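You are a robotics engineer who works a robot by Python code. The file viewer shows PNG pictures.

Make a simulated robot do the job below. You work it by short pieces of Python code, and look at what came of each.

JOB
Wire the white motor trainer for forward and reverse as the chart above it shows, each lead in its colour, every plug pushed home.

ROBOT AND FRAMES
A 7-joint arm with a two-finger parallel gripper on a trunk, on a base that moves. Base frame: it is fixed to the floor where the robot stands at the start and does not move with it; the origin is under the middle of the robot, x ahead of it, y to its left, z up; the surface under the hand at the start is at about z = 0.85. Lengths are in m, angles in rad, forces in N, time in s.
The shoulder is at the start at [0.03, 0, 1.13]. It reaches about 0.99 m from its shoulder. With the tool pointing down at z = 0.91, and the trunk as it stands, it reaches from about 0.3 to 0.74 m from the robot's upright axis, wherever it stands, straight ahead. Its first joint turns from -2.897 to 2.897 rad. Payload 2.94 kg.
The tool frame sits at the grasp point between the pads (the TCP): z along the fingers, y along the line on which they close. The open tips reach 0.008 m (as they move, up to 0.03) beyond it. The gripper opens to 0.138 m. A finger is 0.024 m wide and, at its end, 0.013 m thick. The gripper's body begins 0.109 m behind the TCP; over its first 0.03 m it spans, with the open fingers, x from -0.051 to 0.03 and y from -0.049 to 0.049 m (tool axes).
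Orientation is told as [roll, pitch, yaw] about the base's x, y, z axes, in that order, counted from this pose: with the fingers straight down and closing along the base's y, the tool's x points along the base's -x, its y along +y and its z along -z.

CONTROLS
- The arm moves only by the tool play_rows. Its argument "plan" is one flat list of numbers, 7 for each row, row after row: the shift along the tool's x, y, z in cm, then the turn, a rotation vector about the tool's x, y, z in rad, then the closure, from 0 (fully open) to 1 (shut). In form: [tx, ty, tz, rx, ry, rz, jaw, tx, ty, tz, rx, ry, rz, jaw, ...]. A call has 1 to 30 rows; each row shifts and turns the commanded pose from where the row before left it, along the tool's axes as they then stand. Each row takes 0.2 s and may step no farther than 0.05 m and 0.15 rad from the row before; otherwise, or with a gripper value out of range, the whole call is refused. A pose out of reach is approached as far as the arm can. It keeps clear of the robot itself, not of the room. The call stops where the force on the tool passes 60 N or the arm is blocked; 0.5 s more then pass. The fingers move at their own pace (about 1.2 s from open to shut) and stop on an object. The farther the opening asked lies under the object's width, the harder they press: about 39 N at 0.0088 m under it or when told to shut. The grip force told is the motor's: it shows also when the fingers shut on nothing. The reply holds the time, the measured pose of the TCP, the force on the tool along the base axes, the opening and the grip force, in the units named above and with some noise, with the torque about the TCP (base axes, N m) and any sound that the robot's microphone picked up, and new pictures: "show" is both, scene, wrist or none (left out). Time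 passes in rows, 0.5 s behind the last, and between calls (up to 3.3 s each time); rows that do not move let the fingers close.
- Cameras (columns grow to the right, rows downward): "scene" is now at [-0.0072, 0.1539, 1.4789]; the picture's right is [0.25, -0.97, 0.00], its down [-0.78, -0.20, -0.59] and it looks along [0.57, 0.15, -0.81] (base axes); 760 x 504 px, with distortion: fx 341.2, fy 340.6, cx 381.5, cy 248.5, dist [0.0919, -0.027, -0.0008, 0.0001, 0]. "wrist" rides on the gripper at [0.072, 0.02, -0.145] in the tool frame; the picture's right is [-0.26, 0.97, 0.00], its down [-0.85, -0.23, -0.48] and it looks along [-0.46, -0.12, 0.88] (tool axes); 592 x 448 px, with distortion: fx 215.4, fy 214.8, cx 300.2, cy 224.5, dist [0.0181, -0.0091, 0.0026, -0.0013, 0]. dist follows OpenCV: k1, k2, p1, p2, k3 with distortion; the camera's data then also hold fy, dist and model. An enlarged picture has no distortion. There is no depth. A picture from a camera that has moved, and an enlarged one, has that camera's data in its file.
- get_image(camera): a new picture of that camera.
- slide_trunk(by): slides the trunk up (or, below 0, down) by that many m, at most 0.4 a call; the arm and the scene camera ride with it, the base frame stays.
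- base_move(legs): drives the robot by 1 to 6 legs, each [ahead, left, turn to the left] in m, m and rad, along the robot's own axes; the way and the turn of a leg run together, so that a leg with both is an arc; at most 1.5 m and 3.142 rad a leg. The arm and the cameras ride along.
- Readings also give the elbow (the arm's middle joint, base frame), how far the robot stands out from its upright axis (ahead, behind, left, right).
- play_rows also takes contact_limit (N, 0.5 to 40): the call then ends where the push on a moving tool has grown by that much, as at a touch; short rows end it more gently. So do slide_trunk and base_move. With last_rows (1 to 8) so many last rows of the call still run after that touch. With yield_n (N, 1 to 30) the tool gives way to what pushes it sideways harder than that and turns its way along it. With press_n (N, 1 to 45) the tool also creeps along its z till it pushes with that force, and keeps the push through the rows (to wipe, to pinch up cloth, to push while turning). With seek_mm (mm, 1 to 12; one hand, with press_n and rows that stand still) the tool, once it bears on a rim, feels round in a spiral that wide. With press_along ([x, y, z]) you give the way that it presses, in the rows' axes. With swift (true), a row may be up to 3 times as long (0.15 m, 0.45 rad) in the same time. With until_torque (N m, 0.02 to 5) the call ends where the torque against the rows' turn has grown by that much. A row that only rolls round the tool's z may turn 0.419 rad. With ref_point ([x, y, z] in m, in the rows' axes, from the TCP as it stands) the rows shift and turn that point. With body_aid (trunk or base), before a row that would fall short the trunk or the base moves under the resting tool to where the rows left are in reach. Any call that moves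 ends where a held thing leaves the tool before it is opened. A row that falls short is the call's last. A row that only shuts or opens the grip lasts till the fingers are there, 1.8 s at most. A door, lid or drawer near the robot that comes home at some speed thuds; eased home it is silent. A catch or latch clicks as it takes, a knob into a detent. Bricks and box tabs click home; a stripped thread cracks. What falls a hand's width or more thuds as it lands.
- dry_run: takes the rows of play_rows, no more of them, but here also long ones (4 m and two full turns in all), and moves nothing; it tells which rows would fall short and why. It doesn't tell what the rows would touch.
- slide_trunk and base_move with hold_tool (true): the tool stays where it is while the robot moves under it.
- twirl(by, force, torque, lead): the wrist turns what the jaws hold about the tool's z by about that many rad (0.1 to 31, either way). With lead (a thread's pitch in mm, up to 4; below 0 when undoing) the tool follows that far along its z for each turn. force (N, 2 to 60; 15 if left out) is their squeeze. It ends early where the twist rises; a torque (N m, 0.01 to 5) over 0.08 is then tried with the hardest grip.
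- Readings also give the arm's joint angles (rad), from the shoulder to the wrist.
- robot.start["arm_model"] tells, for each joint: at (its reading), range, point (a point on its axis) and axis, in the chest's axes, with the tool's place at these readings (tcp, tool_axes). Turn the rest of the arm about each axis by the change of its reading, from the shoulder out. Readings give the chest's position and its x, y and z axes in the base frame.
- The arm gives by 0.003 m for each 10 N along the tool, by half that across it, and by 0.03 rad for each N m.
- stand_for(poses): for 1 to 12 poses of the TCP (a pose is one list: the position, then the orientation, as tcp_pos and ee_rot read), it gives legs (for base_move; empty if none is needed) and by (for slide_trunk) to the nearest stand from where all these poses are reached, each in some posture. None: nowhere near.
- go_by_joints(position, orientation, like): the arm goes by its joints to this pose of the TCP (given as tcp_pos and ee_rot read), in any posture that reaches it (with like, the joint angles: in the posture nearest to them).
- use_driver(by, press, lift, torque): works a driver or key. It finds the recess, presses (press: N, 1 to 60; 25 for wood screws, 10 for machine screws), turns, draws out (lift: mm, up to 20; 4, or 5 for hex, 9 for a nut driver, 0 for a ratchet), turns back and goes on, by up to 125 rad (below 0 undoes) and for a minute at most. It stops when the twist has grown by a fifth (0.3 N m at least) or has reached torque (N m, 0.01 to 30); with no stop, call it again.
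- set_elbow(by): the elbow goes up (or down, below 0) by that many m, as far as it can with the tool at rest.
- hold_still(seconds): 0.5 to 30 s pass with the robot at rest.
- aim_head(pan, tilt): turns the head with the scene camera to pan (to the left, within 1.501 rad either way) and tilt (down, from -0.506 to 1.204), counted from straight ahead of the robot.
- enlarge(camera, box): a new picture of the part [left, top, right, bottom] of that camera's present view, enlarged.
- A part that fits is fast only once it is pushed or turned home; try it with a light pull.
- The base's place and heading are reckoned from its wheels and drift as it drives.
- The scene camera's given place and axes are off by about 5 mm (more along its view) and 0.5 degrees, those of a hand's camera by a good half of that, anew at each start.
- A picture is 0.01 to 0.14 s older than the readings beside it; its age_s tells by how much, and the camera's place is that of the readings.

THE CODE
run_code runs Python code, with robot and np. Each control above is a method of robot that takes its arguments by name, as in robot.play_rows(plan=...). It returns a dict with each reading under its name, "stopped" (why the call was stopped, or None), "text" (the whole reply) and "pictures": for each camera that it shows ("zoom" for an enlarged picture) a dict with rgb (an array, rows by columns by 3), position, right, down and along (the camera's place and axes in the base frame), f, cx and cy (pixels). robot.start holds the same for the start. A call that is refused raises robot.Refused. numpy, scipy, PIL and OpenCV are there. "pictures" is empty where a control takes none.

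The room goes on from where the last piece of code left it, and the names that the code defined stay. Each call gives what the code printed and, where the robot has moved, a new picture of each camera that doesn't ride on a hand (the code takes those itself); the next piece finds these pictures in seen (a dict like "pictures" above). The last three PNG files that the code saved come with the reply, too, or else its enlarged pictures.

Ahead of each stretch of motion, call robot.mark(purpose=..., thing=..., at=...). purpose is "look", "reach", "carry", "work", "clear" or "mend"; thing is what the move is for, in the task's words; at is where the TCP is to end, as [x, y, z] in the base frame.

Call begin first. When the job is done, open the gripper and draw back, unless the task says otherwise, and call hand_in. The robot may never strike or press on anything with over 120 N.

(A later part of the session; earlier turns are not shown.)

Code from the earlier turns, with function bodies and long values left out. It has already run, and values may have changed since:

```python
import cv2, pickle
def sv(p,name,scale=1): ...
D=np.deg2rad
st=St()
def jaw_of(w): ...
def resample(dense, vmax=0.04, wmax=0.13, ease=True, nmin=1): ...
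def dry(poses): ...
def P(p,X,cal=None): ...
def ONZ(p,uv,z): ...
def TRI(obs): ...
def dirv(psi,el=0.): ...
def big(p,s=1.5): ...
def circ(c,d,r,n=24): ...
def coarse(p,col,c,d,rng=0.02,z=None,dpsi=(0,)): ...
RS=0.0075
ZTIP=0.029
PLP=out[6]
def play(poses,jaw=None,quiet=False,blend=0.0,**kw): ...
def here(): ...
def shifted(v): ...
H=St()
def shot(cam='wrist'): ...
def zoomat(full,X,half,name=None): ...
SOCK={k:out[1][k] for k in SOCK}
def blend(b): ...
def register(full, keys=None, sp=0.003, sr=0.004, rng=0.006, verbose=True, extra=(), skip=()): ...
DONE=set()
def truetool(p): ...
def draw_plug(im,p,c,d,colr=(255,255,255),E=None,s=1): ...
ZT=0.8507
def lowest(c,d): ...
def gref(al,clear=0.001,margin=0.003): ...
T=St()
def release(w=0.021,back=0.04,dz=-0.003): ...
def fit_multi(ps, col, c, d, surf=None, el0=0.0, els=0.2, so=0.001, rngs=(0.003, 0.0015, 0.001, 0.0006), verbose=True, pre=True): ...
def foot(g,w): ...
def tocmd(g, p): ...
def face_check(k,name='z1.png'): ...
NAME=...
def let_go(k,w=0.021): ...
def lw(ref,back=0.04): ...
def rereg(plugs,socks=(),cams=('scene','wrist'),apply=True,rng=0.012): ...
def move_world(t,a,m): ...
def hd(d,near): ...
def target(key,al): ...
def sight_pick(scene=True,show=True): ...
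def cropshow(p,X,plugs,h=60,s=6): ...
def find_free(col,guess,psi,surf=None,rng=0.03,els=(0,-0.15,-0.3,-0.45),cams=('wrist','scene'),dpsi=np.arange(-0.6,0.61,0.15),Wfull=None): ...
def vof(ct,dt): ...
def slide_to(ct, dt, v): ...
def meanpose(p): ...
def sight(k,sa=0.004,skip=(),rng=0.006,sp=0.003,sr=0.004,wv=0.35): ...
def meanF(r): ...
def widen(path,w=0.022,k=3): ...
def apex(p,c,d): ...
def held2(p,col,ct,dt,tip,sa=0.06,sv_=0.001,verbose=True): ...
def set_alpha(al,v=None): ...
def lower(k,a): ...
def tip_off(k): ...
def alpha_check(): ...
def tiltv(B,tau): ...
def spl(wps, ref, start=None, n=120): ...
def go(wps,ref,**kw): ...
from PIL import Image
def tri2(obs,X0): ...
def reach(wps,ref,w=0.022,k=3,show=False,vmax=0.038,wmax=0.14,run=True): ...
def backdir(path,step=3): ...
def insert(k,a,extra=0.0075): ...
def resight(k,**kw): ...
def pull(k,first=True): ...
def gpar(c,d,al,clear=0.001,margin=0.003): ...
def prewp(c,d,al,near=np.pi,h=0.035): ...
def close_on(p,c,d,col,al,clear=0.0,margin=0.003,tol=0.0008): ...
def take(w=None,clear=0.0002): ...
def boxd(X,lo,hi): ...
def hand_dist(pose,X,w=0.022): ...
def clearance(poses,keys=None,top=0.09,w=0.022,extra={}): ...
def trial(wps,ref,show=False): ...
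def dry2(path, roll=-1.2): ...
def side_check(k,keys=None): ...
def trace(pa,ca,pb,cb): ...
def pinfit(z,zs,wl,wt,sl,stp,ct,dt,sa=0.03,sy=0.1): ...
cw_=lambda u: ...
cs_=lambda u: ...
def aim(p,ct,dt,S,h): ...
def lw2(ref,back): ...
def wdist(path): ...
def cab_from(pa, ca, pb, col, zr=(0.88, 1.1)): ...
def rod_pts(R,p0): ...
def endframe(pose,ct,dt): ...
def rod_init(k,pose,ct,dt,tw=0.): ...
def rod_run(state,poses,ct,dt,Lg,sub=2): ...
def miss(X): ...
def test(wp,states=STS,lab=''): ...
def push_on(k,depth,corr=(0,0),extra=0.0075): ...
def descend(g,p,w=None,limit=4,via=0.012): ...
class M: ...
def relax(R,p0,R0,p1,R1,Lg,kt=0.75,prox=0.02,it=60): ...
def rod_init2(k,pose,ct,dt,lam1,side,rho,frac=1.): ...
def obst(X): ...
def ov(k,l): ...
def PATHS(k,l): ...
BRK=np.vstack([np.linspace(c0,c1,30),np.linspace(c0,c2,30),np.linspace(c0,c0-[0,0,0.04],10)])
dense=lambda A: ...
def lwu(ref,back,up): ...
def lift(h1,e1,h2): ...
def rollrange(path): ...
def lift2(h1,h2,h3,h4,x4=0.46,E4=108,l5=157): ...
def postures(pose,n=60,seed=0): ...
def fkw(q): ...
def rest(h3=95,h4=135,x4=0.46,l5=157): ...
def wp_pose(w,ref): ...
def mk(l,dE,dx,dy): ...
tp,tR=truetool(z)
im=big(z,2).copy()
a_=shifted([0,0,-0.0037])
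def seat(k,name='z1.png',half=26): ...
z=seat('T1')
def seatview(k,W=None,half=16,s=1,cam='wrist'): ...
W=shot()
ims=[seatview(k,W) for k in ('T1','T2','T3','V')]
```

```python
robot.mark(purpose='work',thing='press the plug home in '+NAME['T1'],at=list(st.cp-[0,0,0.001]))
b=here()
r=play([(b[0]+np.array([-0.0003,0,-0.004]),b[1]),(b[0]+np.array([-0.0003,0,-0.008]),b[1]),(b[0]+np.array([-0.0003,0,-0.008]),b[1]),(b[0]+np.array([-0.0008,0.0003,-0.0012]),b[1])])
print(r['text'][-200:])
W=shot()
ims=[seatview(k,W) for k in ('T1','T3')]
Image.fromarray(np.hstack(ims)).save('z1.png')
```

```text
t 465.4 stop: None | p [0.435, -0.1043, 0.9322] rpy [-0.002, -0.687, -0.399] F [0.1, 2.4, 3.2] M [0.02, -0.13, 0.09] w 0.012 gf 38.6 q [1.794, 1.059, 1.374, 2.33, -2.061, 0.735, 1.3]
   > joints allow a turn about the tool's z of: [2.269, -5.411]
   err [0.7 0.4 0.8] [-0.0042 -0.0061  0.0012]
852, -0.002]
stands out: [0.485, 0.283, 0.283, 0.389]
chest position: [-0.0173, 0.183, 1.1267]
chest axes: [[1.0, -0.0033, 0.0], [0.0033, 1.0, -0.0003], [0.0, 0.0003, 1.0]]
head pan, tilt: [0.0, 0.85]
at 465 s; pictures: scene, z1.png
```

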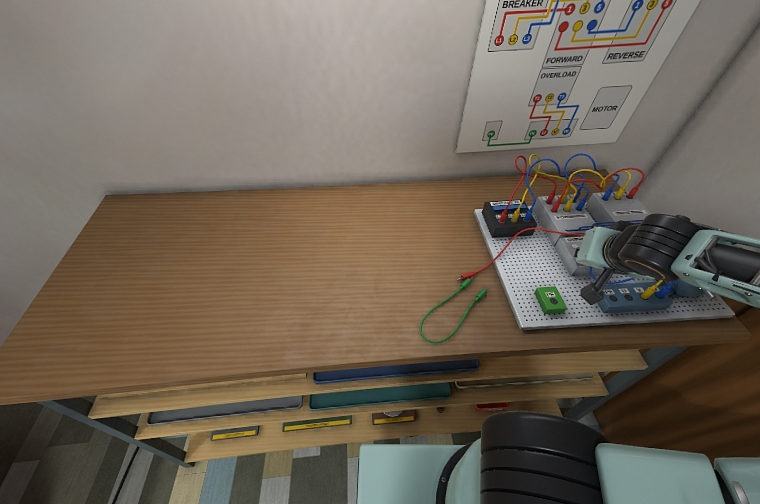

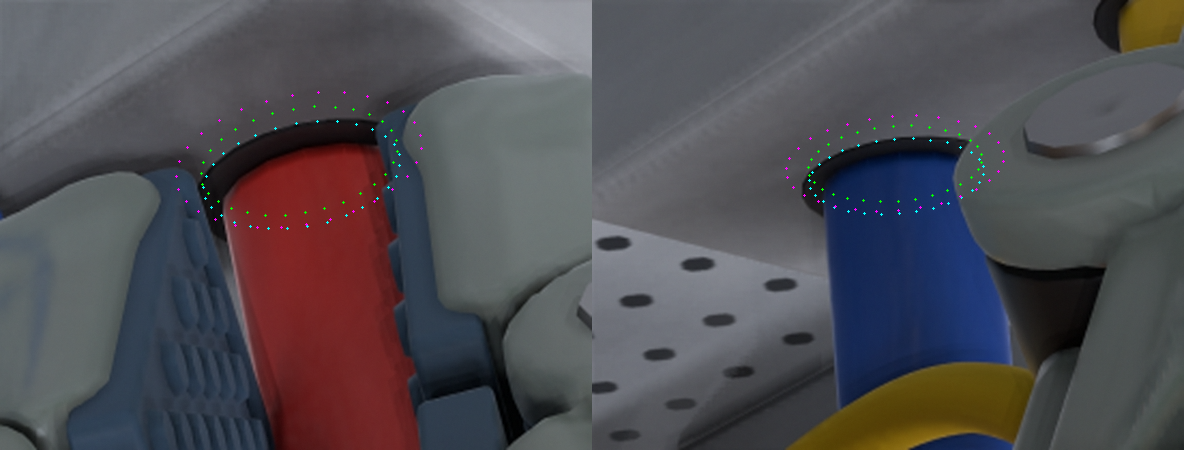

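```python
z=zoomat(W,SOCK['T1']+[0,0,0.003],50);register(W,extra=[z],skip=['T1'])
tp,tR=truetool(z);print(np.round((tp+tR@H.ct-SOCK['T1'])*1e3,2),tR@H.dt,ZTIP)
for f in foot((tp,tR),0.012):print(np.round((f-SOCK['T1'])*1e3,1))
print(vof(H.ct,H.dt))
sv(z,'z1.png',2)
```

```text
reg [-1.32 -1.44 -0.69  0.27  1.65 -1.53] sd [0.5  0.8  0.96 3.88 2.98 3.31]
    {'MPE': [-0.1, -0.1], 'U': [0.1, 0.1]}
[0.65 0.16 0.22] [ 0.0018 -0.011  -0.9999] 0.029
[[ 8.1  3.7 18.4]
 [13.2 15.7 18.4]]
[[  3.4  -7.3  18.5]
 [ -1.6 -19.3  18.5]]
(np.float64(0.005582730648133869), array([ 0.7766,  0.    , -0.63  ]))
at 465 s; pictures: z1.png
```

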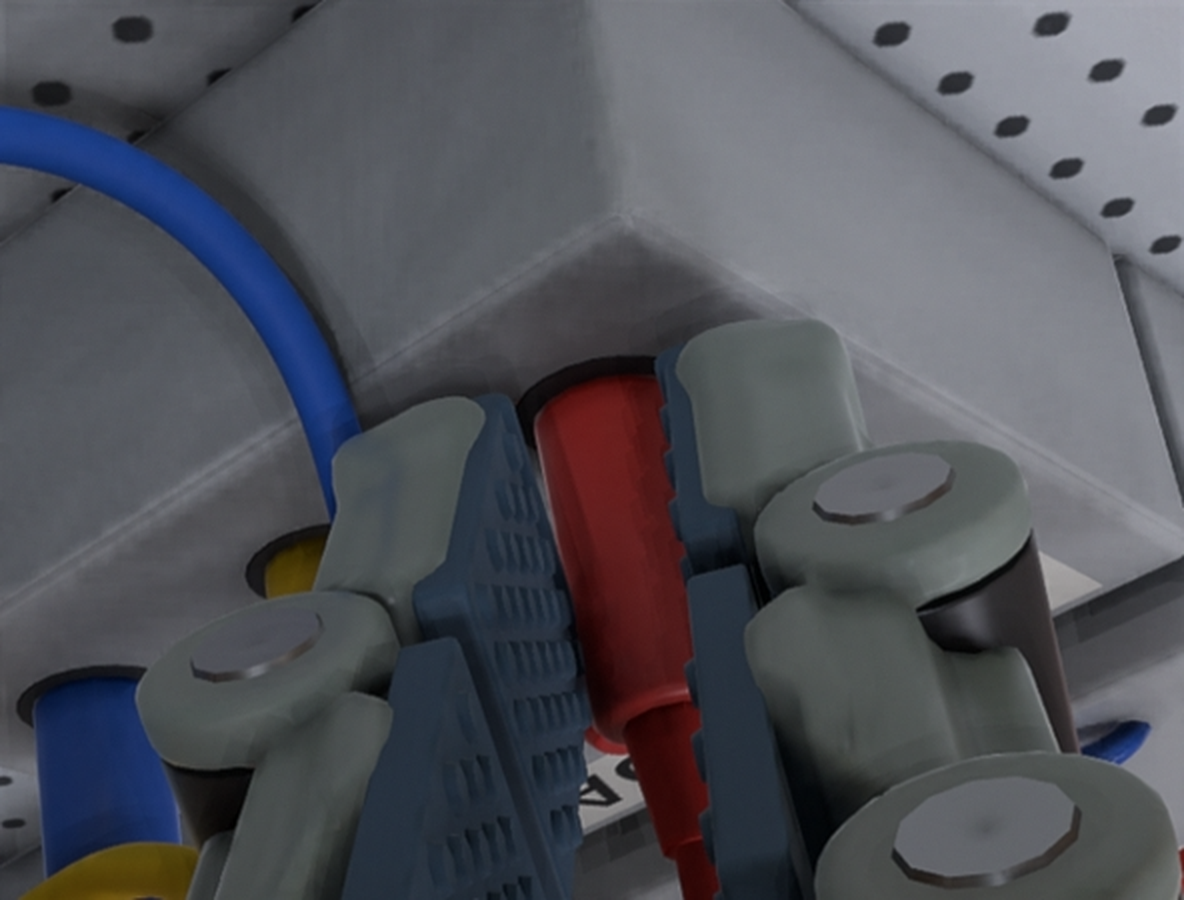

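```python
robot.mark(purpose='clear',thing='plug in '+NAME['T1'],at=list(st.cp-st.cR[:,2]*0.04));DONE.add('T1')
release(0.0175,dz=0.0008);blend(0.4)
W=shot();z=zoomat(W,SOCK['T1']+[0,0,0.003],50);register(W,extra=[z],skip=['T1'])
ims=[seatview(k,W) for k in ('T1','T3')]
Image.fromarray(np.hstack(ims)).save('z1.png')
S=shot('scene');zs=zoomat(S,np.array([0.45,0.12,ZT]),63);sv(zs,'z2.png',1.5)
```

```text
reg [-0.89 -0.01  0.21  0.04  0.55 -0.51] sd [0.49 0.79 0.94 3.86 2.94 3.22]
    {'MPE': [-0.0, -0.0], 'U': [0.0, 0.0]}
at 466 s; pictures: scene, z1.png, z2.png
```

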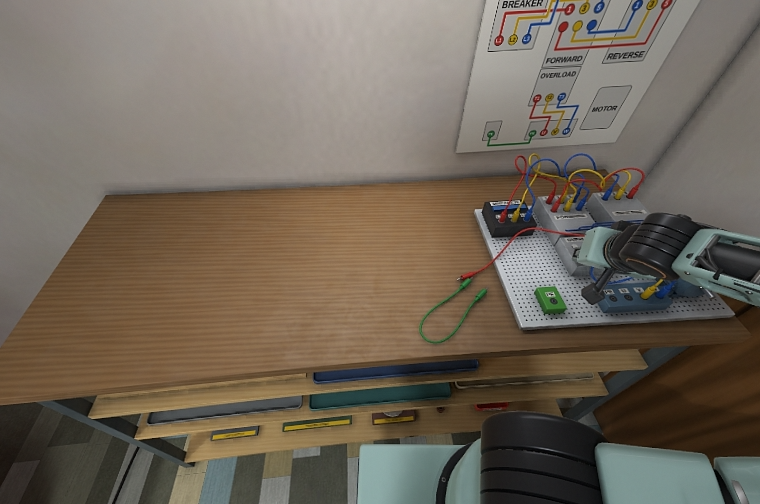

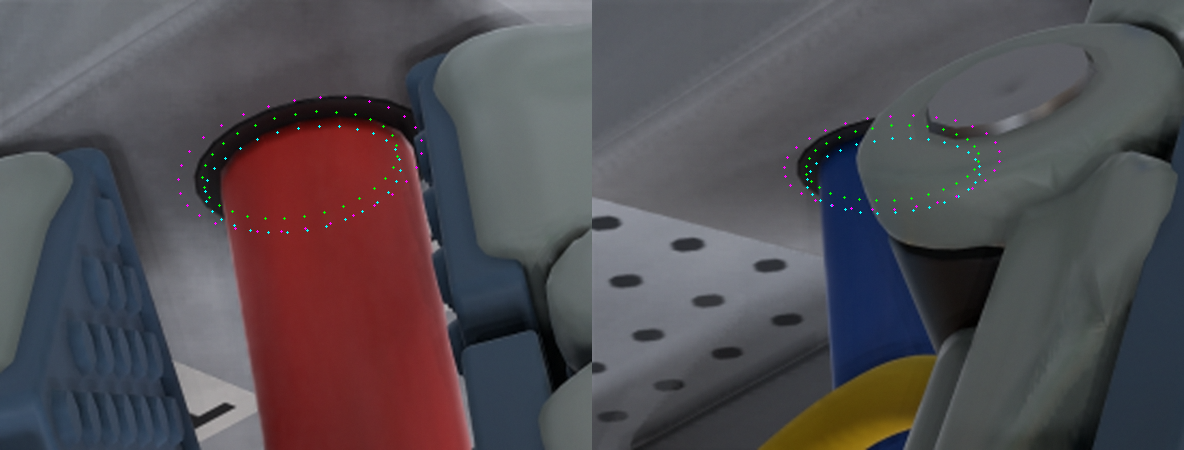

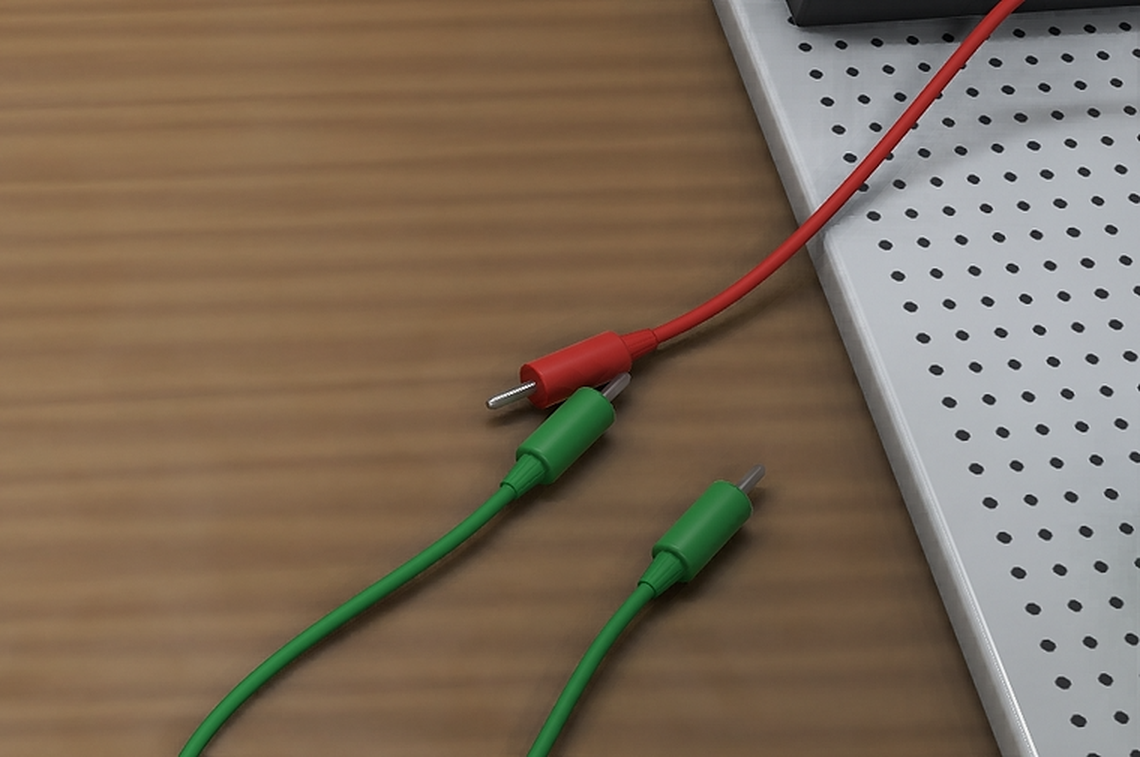

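```python
S=shot('scene');W=shot()
g=ONZ(S,(464,274),ZT+0.008);print(g)
cr,dr=find_free('r',g[:2] if g.ndim==1 else g[0][:2],D(112),cams=('scene',),rng=0.015)
print(cr,dr,np.degrees(np.arctan2(dr[1],dr[0])),np.degrees(np.arcsin(dr[2])))
Image.open('z1.png').save('z0.png')
cg,dg=find_free('g',(0.431,0.120),D(-45),cams=('scene',),rng=0.012,els=(0,))
print(cg,dg,np.degrees(np.arctan2(dg[1],dg[0])),np.degrees(np.arcsin(dg[2])))
sv(W,'w.png',2)
print(PLP['G1'],PLP.keys())
```

```text
[0.4461 0.13   0.8587]
scene coarse 0.84 [0.4366 0.137  0.8563] [-0.2215  0.9293 -0.2955]
plug [0.436  0.1373 0.8562] psi 104.1 el -19.1 low 0.8507 [(47, 0.36)] off [[-0.0, 0.0, -0.1]]
plug [0.436  0.1373 0.8562] psi 104.1 el -19.1 low 0.8507 [(47, 0.36)] off [[-0.0, 0.0, -0.0]]
[0.436  0.1373 0.8562] [-0.2306  0.9163 -0.3275] 104.12339067852488 -19.11557228475475
scene coarse 0.9 [0.4301 0.1213 0.8567] [ 0.7071 -0.7071  0.    ]
plug [0.4302 0.1209 0.8571] psi -45.3 el 0.8 low 0.8507 [(48, 0.19)] off [[0.0, 0.0, 0.3]]
plug [0.4302 0.1209 0.8571] psi -45.3 el 0.8 low 0.8507 [(48, 0.19)] off [[0.0, -0.0, 0.3]]
[0.4302 0.1209 0.8573] [ 0.7027 -0.7113  0.0142] -45.34711756123773 0.8130801880044959
(array([0.4307, 0.1201, 0.8565]), array([ 0.7037, -0.7104, -0.0015])) dict_keys(['Ra1', 'Ra2', 'Ba1', 'Ba2', 'G1', 'G2', 'Rb1', 'Rb2', 'Bb1', 'Bb2', 'Ya1', 'Ya2', 'Yb1', 'Yb2', 'Bc1', 'Bc2', 'Rc1', 'Rc2', 'Yc1', 'Yc2'])
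at 466 s; pictures: z0.png, z1.png, w.png
```

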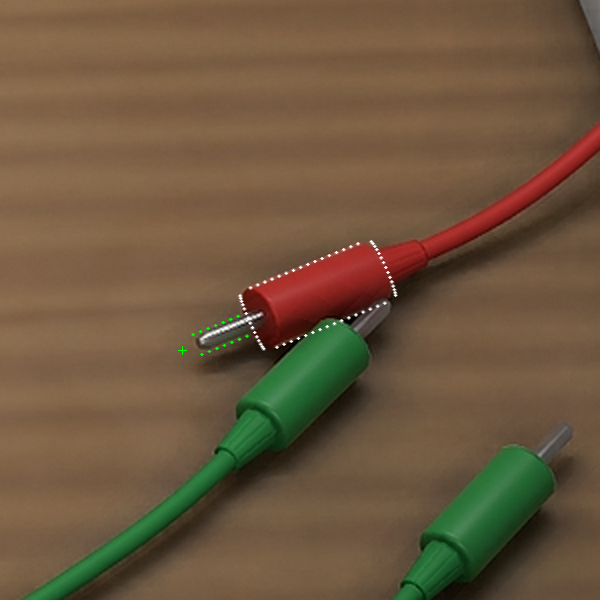

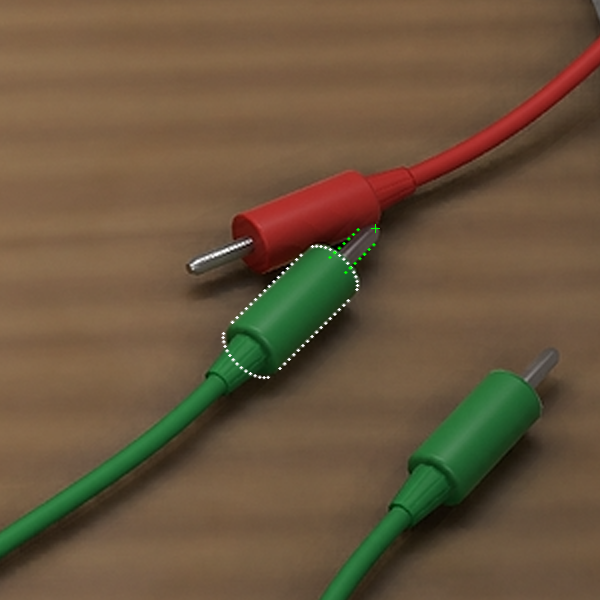

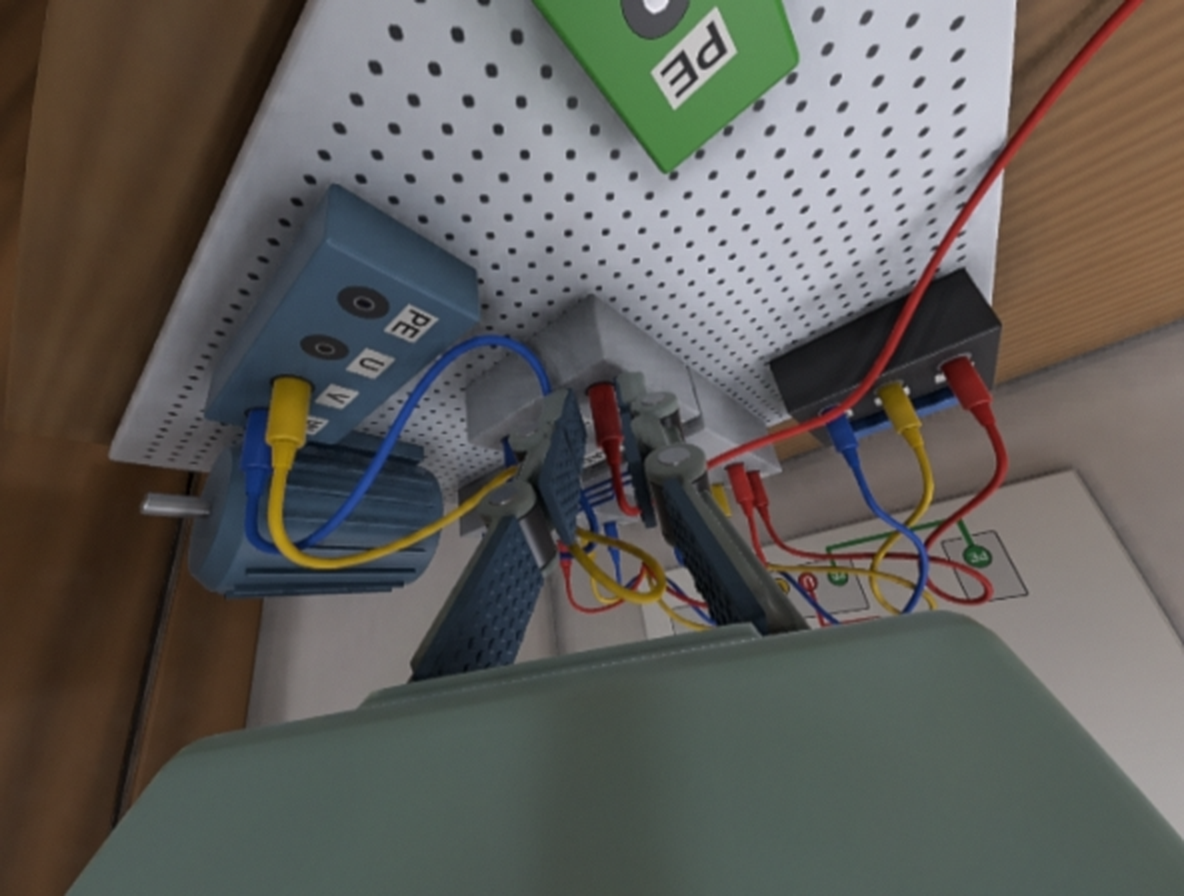

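```python
zs=zoomat(S,np.array([0.44,0.125,ZT+0.007]),40)
for el in (0,-0.08,-0.16):
    d=dirv(D(111),el);c=np.array([0.4375,0.137,0.]);c[2]=ZT-lowest(c,d)
    c2,d2,sc=coarse(zs,'r',c,d,0.006,c[2],np.arange(-0.15,0.16,0.05))
    c3,d3=fit_multi([zs],'r',c2,d2,ZT,els=0.03,el0=el);print(sc)
    if el==-0.08: cr,dr=c3,d3
im=draw_plug(big(zs,1.5),zs,cr,dr,s=1.5);im=draw_plug(im,zs,cg,dg,s=1.5);sv(im,'z1.png')
# cable
def redmask(p):
    a=p['rgb'].astype(float);return (a[...,0]>1.9*a[...,1])&(a[...,0]>1.9*a[...,2])&(a[...,0]>70)
wp=np.array([(1135,3),(1080,62),(1020,138),(975,205),(940,258),(910,312),(885,360),(860,398),(830,418),(780,436),(740,450),(712,464)])/2-0.25
from scipy.interpolate import interp1d
wi=interp1d(np.arange(len(wp)),wp,axis=0)(np.linspace(0,len(wp)-1,200))
sp_=np.array([(950,533),(970,517),(990,497),(1005,482),(1020,466),(1035,454),(1055,446),(1075,443),(1100,447),(1125,452),(1150,456)])/2-0.25
CB=[]
for uv in sp_:
    best=min(((TRI([(S,uv),(W,w)]),j) for j,w in enumerate(wi)),key=lambda t:t[0][1].sum());CB.append(best[0][0]);print(uv,np.round(best[0][0],3),np.round(best[0][1]*1e3,1),best[1])
```

```text
plug [0.436  0.1359 0.857 ] psi 114.9 el 0.7 low 0.8507 [(45, 0.27)] off [[-0.0, 0.0, 0.4]]
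0.8605873
plug [0.4364 0.1358 0.8567] psi 114.0 el -1.1 low 0.8507 [(45, 0.27)] off [[-0.0, 0.0, -0.0]]
0.85549736
plug [0.4366 0.136  0.8566] psi 112.2 el -5.0 low 0.8507 [(46, 0.27)] off [[0.0, 0.0, -0.4]]
0.8523985
[474.75 266.25] [0.481 0.096 0.843] [0.2 0.2] 5
[484.75 258.25] [0.5   0.071 0.85 ] [0.1 0.1] 33
[494.75 248.25] [0.521 0.045 0.862] [0.2 0.2] 60
[502.25 240.75] [0.535 0.027 0.874] [0.3 0.3] 80
[509.75 232.75] [0.548 0.01  0.887] [0.1 0.1] 98
[517.25 226.75] [ 0.555 -0.005  0.9  ] [0.2 0.2] 115
[527.25 222.75] [ 0.557 -0.025  0.912] [0.2 0.2] 136
[537.25 221.25] [ 0.56  -0.048  0.913] [0.1 0.1] 155
[549.75 223.25] [ 0.549 -0.072  0.917] [0.1 0.1] 173
[562.25 225.75] [ 0.534 -0.092  0.924] [0.2 0.2] 195
[574.75 227.75] [ 0.509 -0.095  0.938] [8.2 8.2] 199
at 466 s; pictures: z1.png
```

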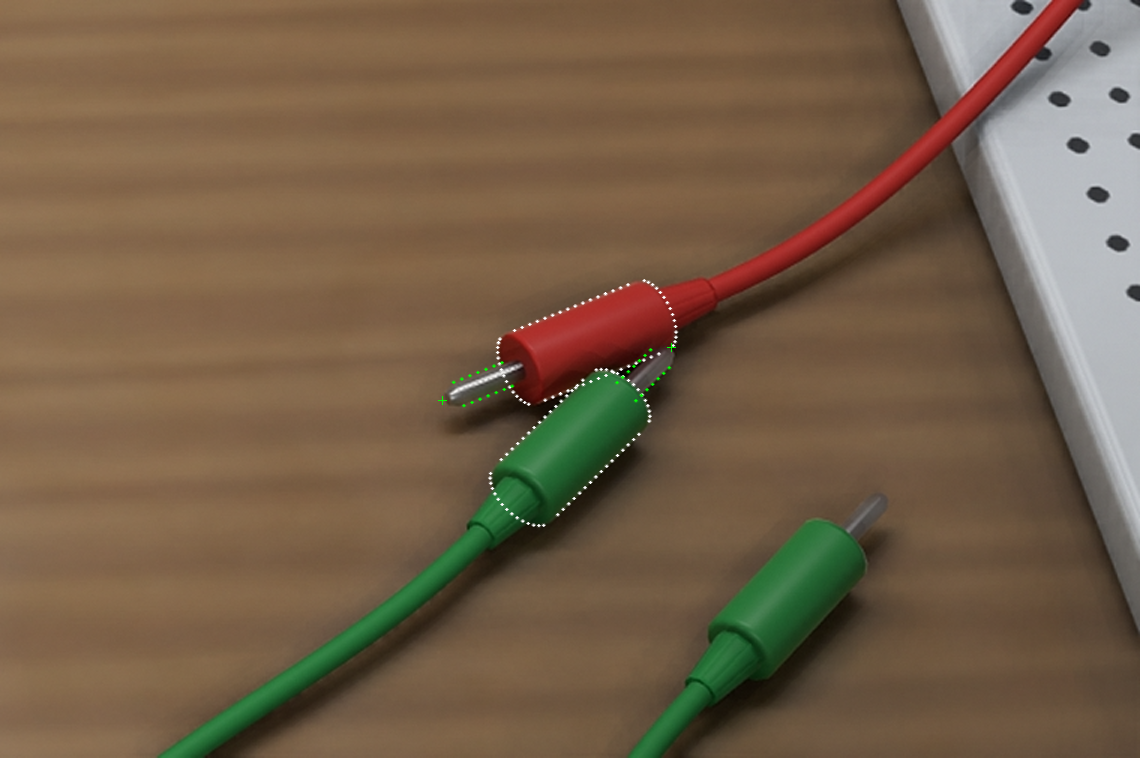

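```python
RED=(cr.copy(),dr.copy())
T.yaw=0;T.roll=0;T.al=D(50);ref=gref(T.al,0.0012)
dn=-dg.copy();dn[2]=0;dn/=np.linalg.norm(dn);cn=cg+dn*(0.040+0.0214);cn[2]=ZT+0.006
pw=prewp(cn,dn,T.al,near=D(135),h=0.03);print(np.round(pw,3))
print(np.round(lw(ref,0.04),3))
wps=[lwu(ref,0.035,0.005),[0.405,-0.06,0.975,D(152),D(116)],[0.39,0.07,0.955,D(141),D(78)],pw]
path=trial(wps,ref,show=True);print(wdist(path));print(dry2(path));clearance(path[2:],top=0.06,w=0.0175)
for k in ('L1','L2','L3','T1','T2'):print(k,SOCK[k])
```

```text
[ 0.387  0.165  0.887  2.35   0.873  0.    -0.   ]
[ 0.428 -0.103  0.928  2.741  2.25 ]
rows 13 
[ 1.84  1.03  1.43  2.35 -1.99  0.73  1.26] e0.0000 elb [-0.04 -0.13  1.31] wr [ 0.266 -0.035  1.16 ]
[ 1.93  0.72  1.59  2.34 -1.44  0.66  1.06] e0.0000 elb [-0.04 -0.05  1.4 ] wr [ 0.27  -0.009  1.236]
[ 1.73  0.54  1.49  2.19 -0.89  0.8   0.83] e0.0000 elb [ 0.02 -0.01  1.44] wr [0.329 0.014 1.273]
[ 1.37  0.49  1.2   2.01 -0.57  0.99  0.73] e0.0000 elb [0.08 0.01 1.44] wr [0.392 0.024 1.277]
[ 1.06  0.58  0.94  1.84 -0.37  1.18  0.71] e0.0000 elb [0.14 0.01 1.42] wr [0.452 0.024 1.254]
[ 0.84  0.75  0.74  1.7  -0.2   1.3   0.7 ] e0.0000 elb [0.2  0.   1.37] wr [0.503 0.02  1.189]
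[ 0.71  0.89  0.59  1.6  -0.07  1.35  0.66] e0.0000 elb [0.25 0.   1.33] wr [0.532 0.018 1.12 ]
[ 0.65  0.86  0.5   1.6  -0.    1.35  0.6 ] e0.0000 elb [0.26 0.02 1.34] wr [0.532 0.018 1.12 ]
dry: every row is in reach
[0.33 0.32 0.34 0.36 0.39 0.42 0.44 0.47 0.49 0.51 0.53 0.54 0.55]
(13, 'every row is in reach')
clear {}
L1 [0.573  0.0276 0.9027]
L2 [ 0.5755 -0.0023  0.9027]
L3 [ 0.5779 -0.0322  0.9027]
T1 [ 0.4543 -0.1138  0.9005]
T2 [ 0.4568 -0.1437  0.9005]
at 466 s; pictures: scene
```

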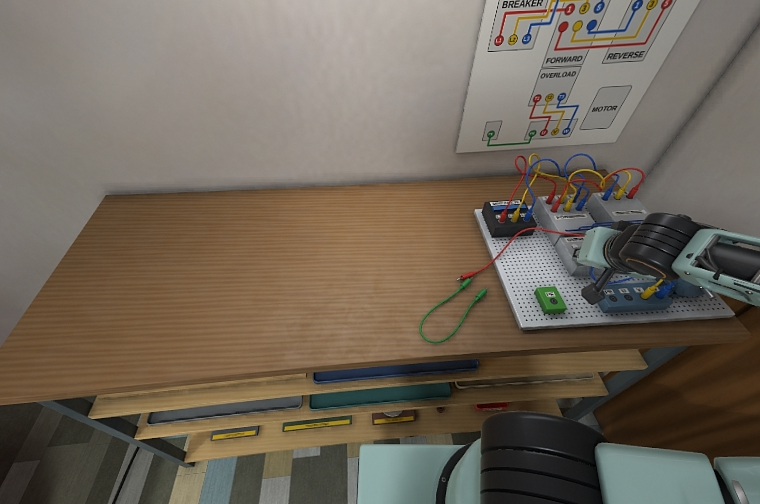

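```python
robot.mark(purpose='mend',thing='green plug that blocks the free red plug',at=list(path[-1][0]))
r=reach(wps,ref,w=0.0175)
W=shot();S=shot('scene');sv(W,'w.png',2)
za=zoomat(W,cg+dn*0.03,60);sv(za,'z1.png',1.5)
zs=zoomat(S,np.array([0.42,0.13,ZT+0.007]),50);sv(zs,'z2.png',1.3)
```

```text
rows 13
dry: every row is in reach
t 469.1 stop: None | p [0.4082, 0.1448, 0.9138] rpy [-0.004, 0.704, -0.792] F [-0.2, 0.4, 1.2] M [0.04, 0.01, 0.02] w 0.0177 gf 0.1 q [1.023, 1.25, 1.211, 1.593, -0.576, 1.51, 1.103]
   > joints allow a turn about the tool's z of: [3.316, -4.538]
   err [-0.6  2.1  2. ] [0.002  0.0063 0.002 ]
at 469 s; pictures: scene, w.png, z1.png, z2.png
```

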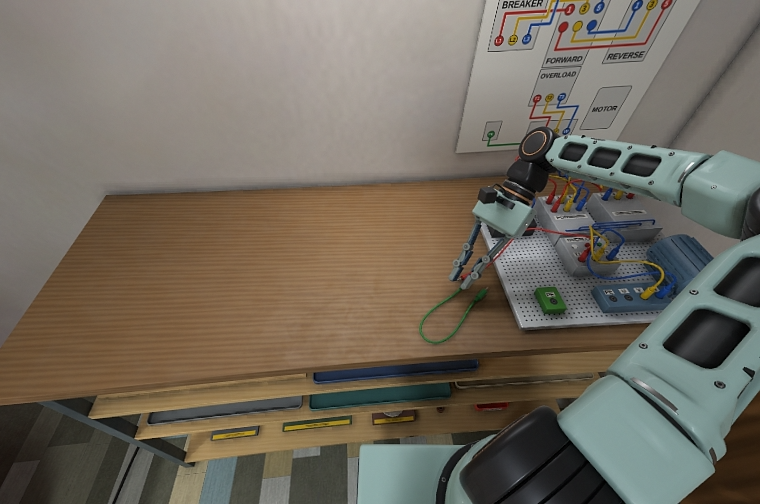

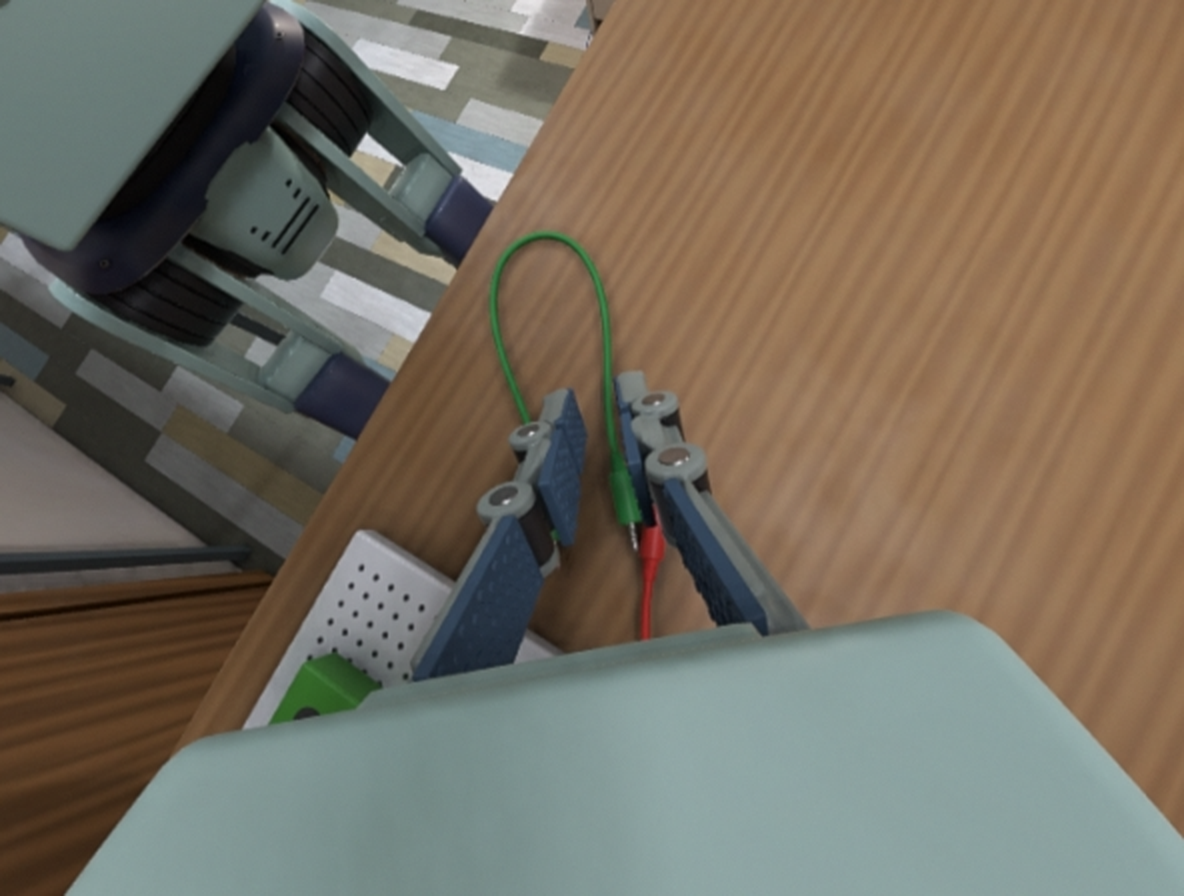

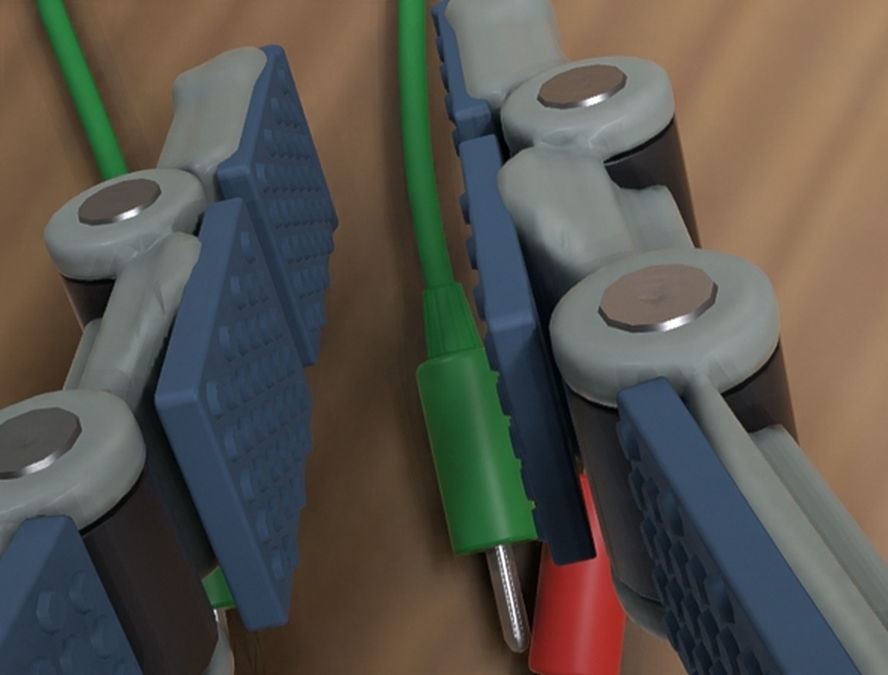

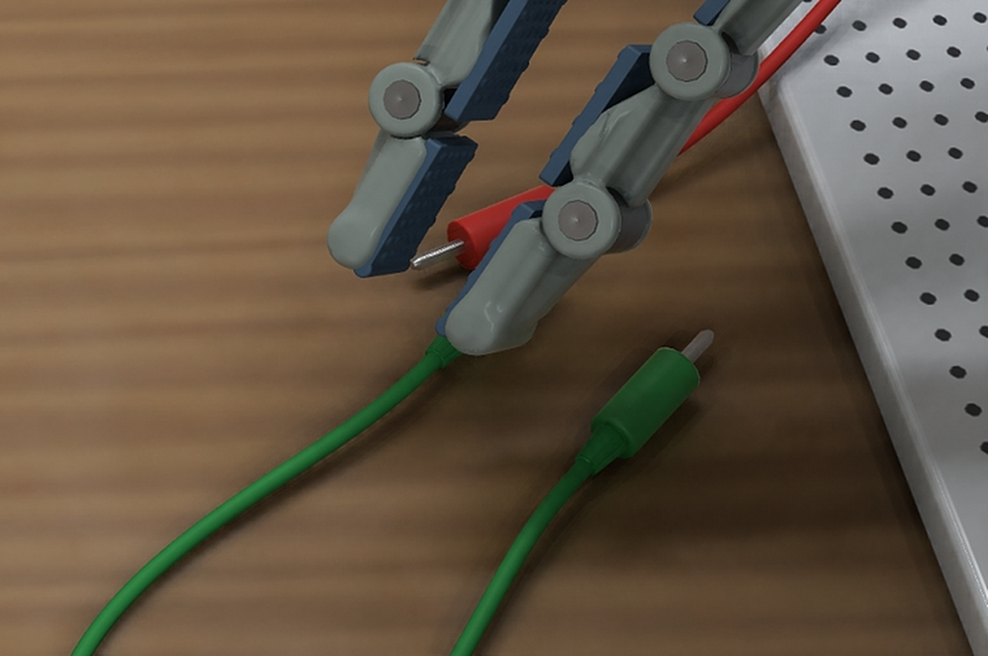

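```python
W=shot();za=zoomat(W,cg-dg*0.01,50)
c,d,sc=coarse(za,'g',cg,dg,0.008,cg[2]);print(c,d,sc)
c1,d1=fit_multi([za],'g',c,d,ZT,els=0.01,el0=0)
im=draw_plug(big(za,1.5),za,c1,d1,s=1.5);sv(im,'z1.png')
print(np.round((c1-cg)*1e3,1), za['tp'],st.cp)
```

```text
[0.431  0.1204 0.8573] [ 0.7027 -0.7113  0.0142] 0.820451
plug [0.4306 0.1199 0.8564] psi -45.6 el 0.0 low 0.8504 [(45, 0.5)] off [[0.0, -0.0, -2.8]]
[ 0.4 -1.  -3.7] [0.4097 0.144  0.9133] [0.4088 0.1427 0.9118]
at 469 s; pictures: z1.png
```

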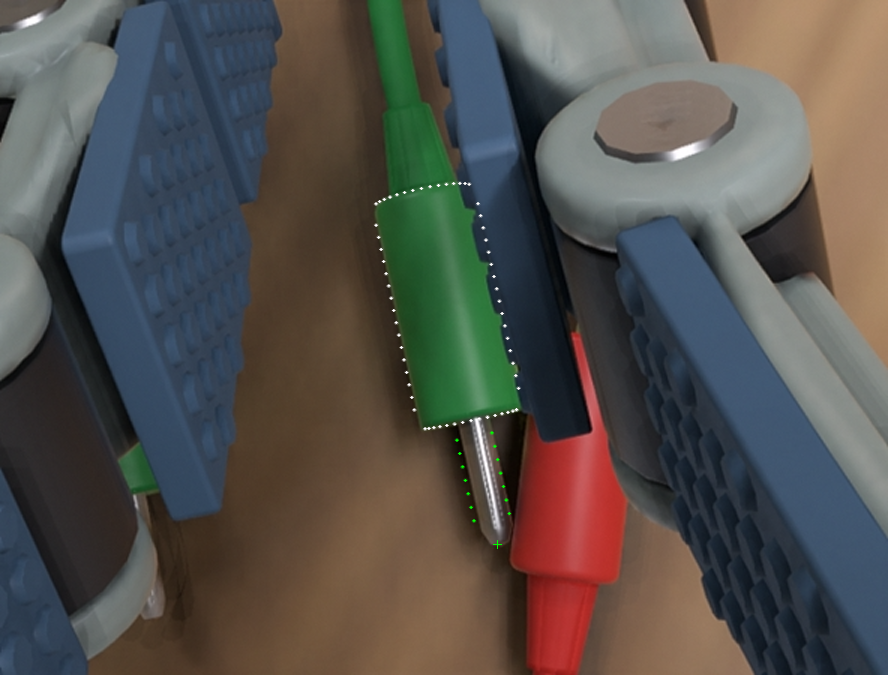

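```python
W=shot();za=zoomat(W,cg-dg*0.01,50)
cgg=np.array([0.4306,0.1202,ZT+0.006]);dn=dirv(D(134.5),0);cn=cgg+dn*(0.038+0.0214)
g=gpar(cn,dn,T.al,0.0012);a=tocmd(g,za);print(g[0],a[0],st.cp)
r=descend(g,za,0.0175)
if not r['stopped']:
    b=here();r=play([b],jaw_of(0.003))
W=shot();sv(zoomat(W,cgg+dn*0.03,60),'z1.png',1.5)
```

```text
[0.4106 0.1406 0.8818] [0.4096 0.1393 0.8803] [0.4088 0.1427 0.9118]
t 471.1 stop: None | p [0.4088, 0.1394, 0.8803] rpy [0.008, 0.695, -0.787] F [-0.4, 0.7, 0.7] M [0.01, 0.02, 0.0] w 0.0177 gf 0.0 q [1.018, 1.299, 1.173, 1.587, -0.623, 1.466, 1.077]
   > joints allow a turn about the tool's z of: [3.316, -4.363]
   err [-0.8  0.1 -0. ] [ 0.0054 -0.0006  0.0008]
t 471.6 stop: None | p [0.4088, 0.1394, 0.8802] rpy [0.008, 0.695, -0.787] F [-0.3, 0.4, -0.2] M [-0.01, 0.03, 0.02] w 0.0061 gf 10.4 q [1.018, 1.299, 1.171, 1.587, -0.623, 1.466, 1.077]
   > mean force: [-0.19, 0.16, -0.28]
   > joints allow a turn about the tool's z of: [3.316, -4.363]
   err [-0.8  0.1 -0.1] [ 0.0054 -0.0006  0.0008]
at 472 s; pictures: scene, z1.png
```

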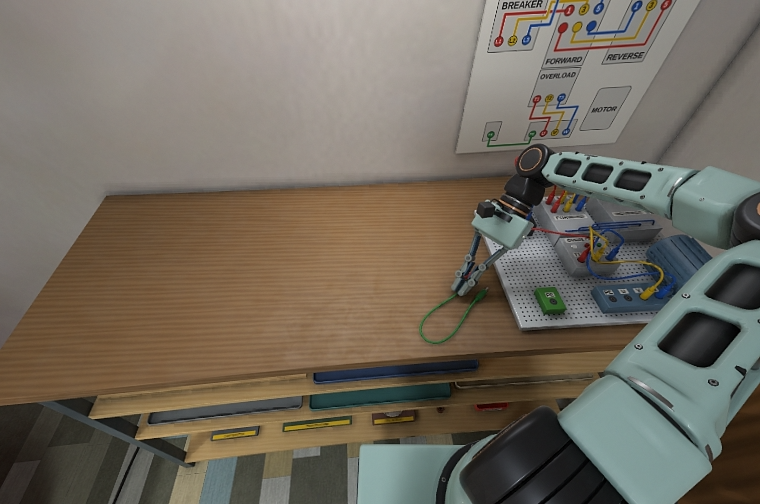

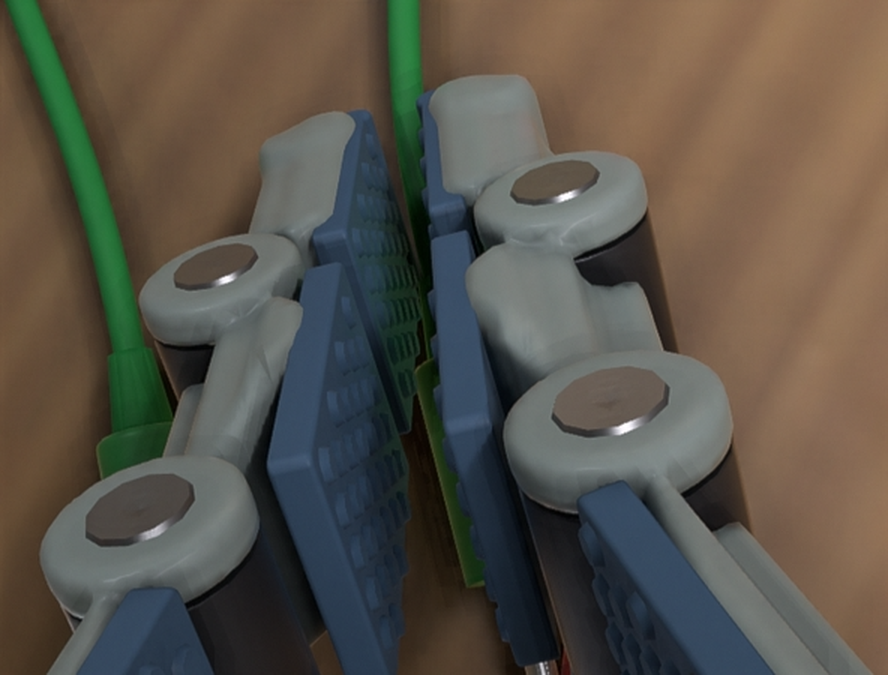

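```python
w0=lw(ref,0);print(np.round(w0,4));z0=w0[2]
wps=[[0.378,0.178,z0+0.002,D(131),T.al],[0.374,0.200,z0+0.002,D(120),T.al],[0.376,0.223,z0,D(108),T.al]]
path=resample(spl(wps,ref),vmax=0.018,wmax=0.12);print(len(path));print(dry(path)['text'][:40])
robot.mark(purpose='mend',thing='green plug that blocks the free red plug',at=list(path[-1][0]))
j=st.jaw
r=play(path+[path[-1]],[j]*len(path)+[jaw_of(0.0175)])
W=shot();S=shot('scene');sv(W,'w.png',2)
zs=zoomat(S,np.array([0.41,0.15,ZT+0.007]),70);sv(zs,'z2.png',1.3)
```

```text
[0.3881 0.1612 0.855  2.3487 0.8792]
6
dry: every row is in reach
every row is in reach
t 473.4 stop: None | p [0.3858, 0.1949, 0.8808] rpy [-0.001, 0.695, -1.262] F [-0.6, 0.5, -0.3] M [-0.01, 0.01, 0.01] w 0.0181 gf 0.0 q [1.204, 1.204, 1.183, 1.95, -0.539, 1.021, 1.463]
   > joints allow a turn about the tool's z of: [2.793, -4.887]
   err [0.3 1.2 0.7] [-0.0032 -0.0002 -0.0047]
at 474 s; pictures: scene, w.png, z2.png
```

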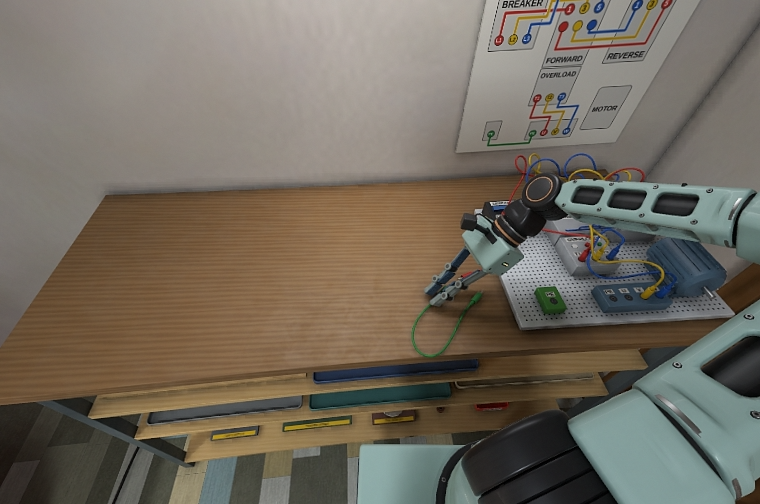

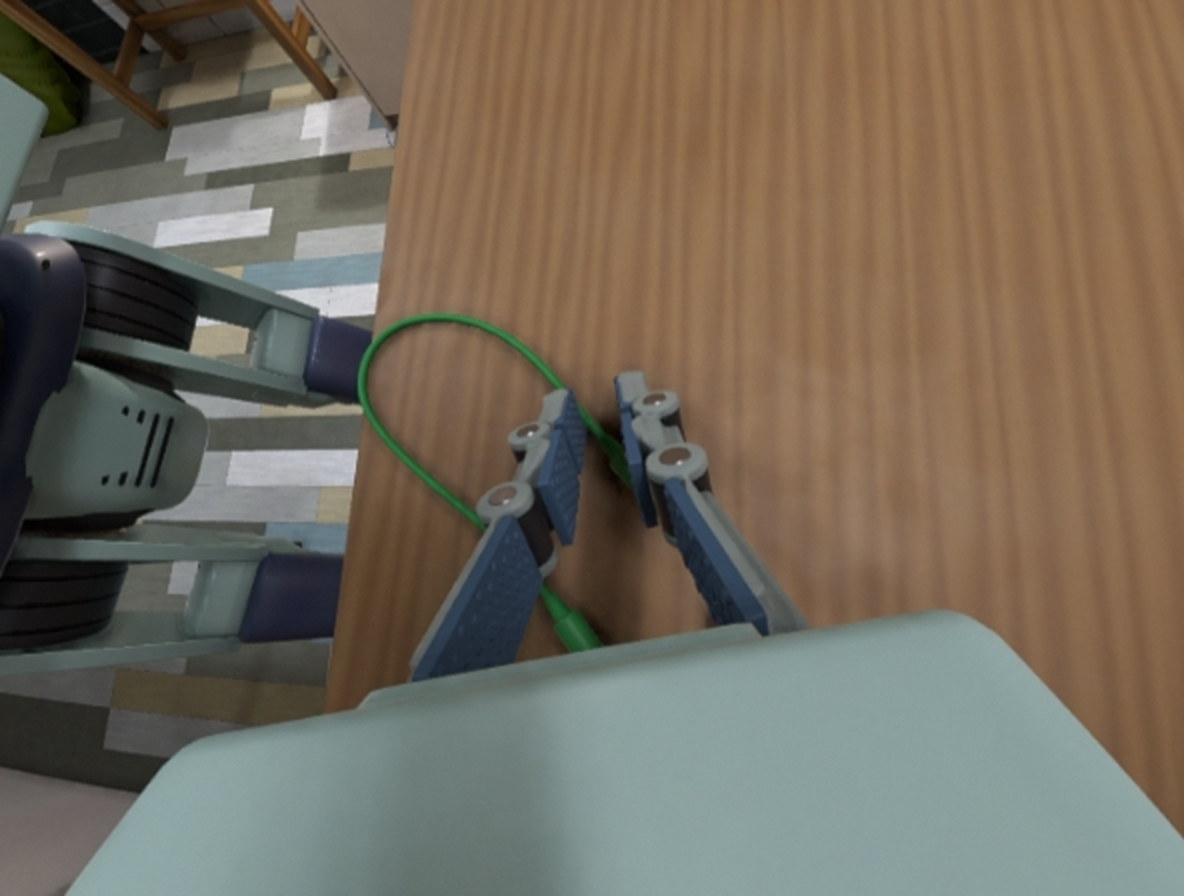

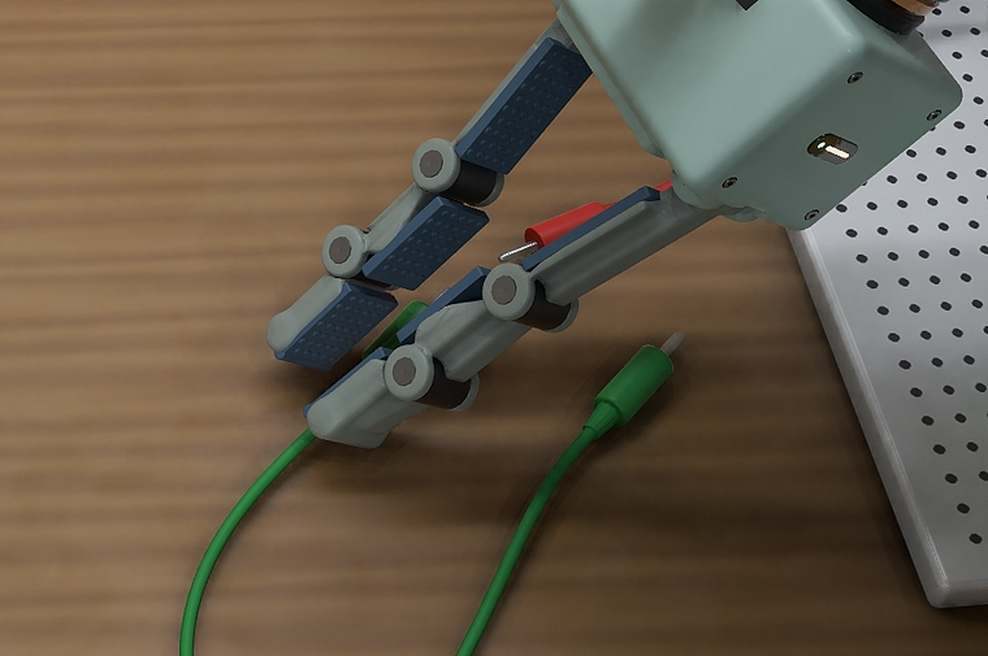

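```python
T.c,T.d=RED;T.d=T.d.copy();T.col='r';T.surf=ZT;T.flat=False;T.views=[]
al0=T.al;T.al=D(41);ref=gref(T.al,0.0005)
pw=prewp(T.c,T.d,T.al,near=D(110),h=0.035)
w0=lw(ref,0);print(np.round(w0,3),np.round(pw,3))
wps=[[w0[0]+0.004,w0[1]-0.008,w0[2]+0.022,w0[3],w0[4]-0.02],[0.41,0.172,0.897,D(111),D(45)],pw]
path=trial(wps,ref);print(wdist(path))
g=gpar(T.c,T.d,T.al,0.0005);clearance([g],top=0.08);print(np.round(hand_dist(g,BRK).min(1),3))
robot.mark(purpose='reach',thing='free plug of the red lead from T1',at=list(g[0]))
r=reach(wps,ref,w=0.022,vmax=0.03)
sight_pick()
```

```text
[0.377 0.221 0.853 1.885 0.873] [ 0.436  0.136  0.892  1.99   0.735  0.    -0.   ]
rows 5 dry: every row is in reach
[0.47 0.5  0.53 0.57 0.59]
clear {'L3': (8.3, 0, 'wrist'), 'L2': (19.3, 0, 'body')}
[0.04  0.017 0.074 0.09 ]
rows 6
dry: every row is in reach
t 475.3 stop: None | p [0.45, 0.1064, 0.9161] rpy [-0.002, 0.837, -1.151] F [-0.7, 0.8, -0.1] M [-0.03, 0.02, 0.01] w 0.022 gf 0.1 q [1.11, 1.347, 1.211, 1.422, -0.464, 1.504, 1.211]
   > joints allow a turn about the tool's z of: [2.618, -4.538]
   err [0.4 0.1 1.2] [0.0007 0.0018 0.002 ]
coarse [ 1.7 -0.3  0. ] 0.91
plug [0.4375 0.1355 0.8568] psi 114.8 el -0.1 low 0.8508 [(48, 0.18), (48, 0.19)] off [[-0.7, 0.3, -0.3], [0.7, -0.3, 1.5]]
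at 475 s; pictures: scene, z1.png, w.png
```

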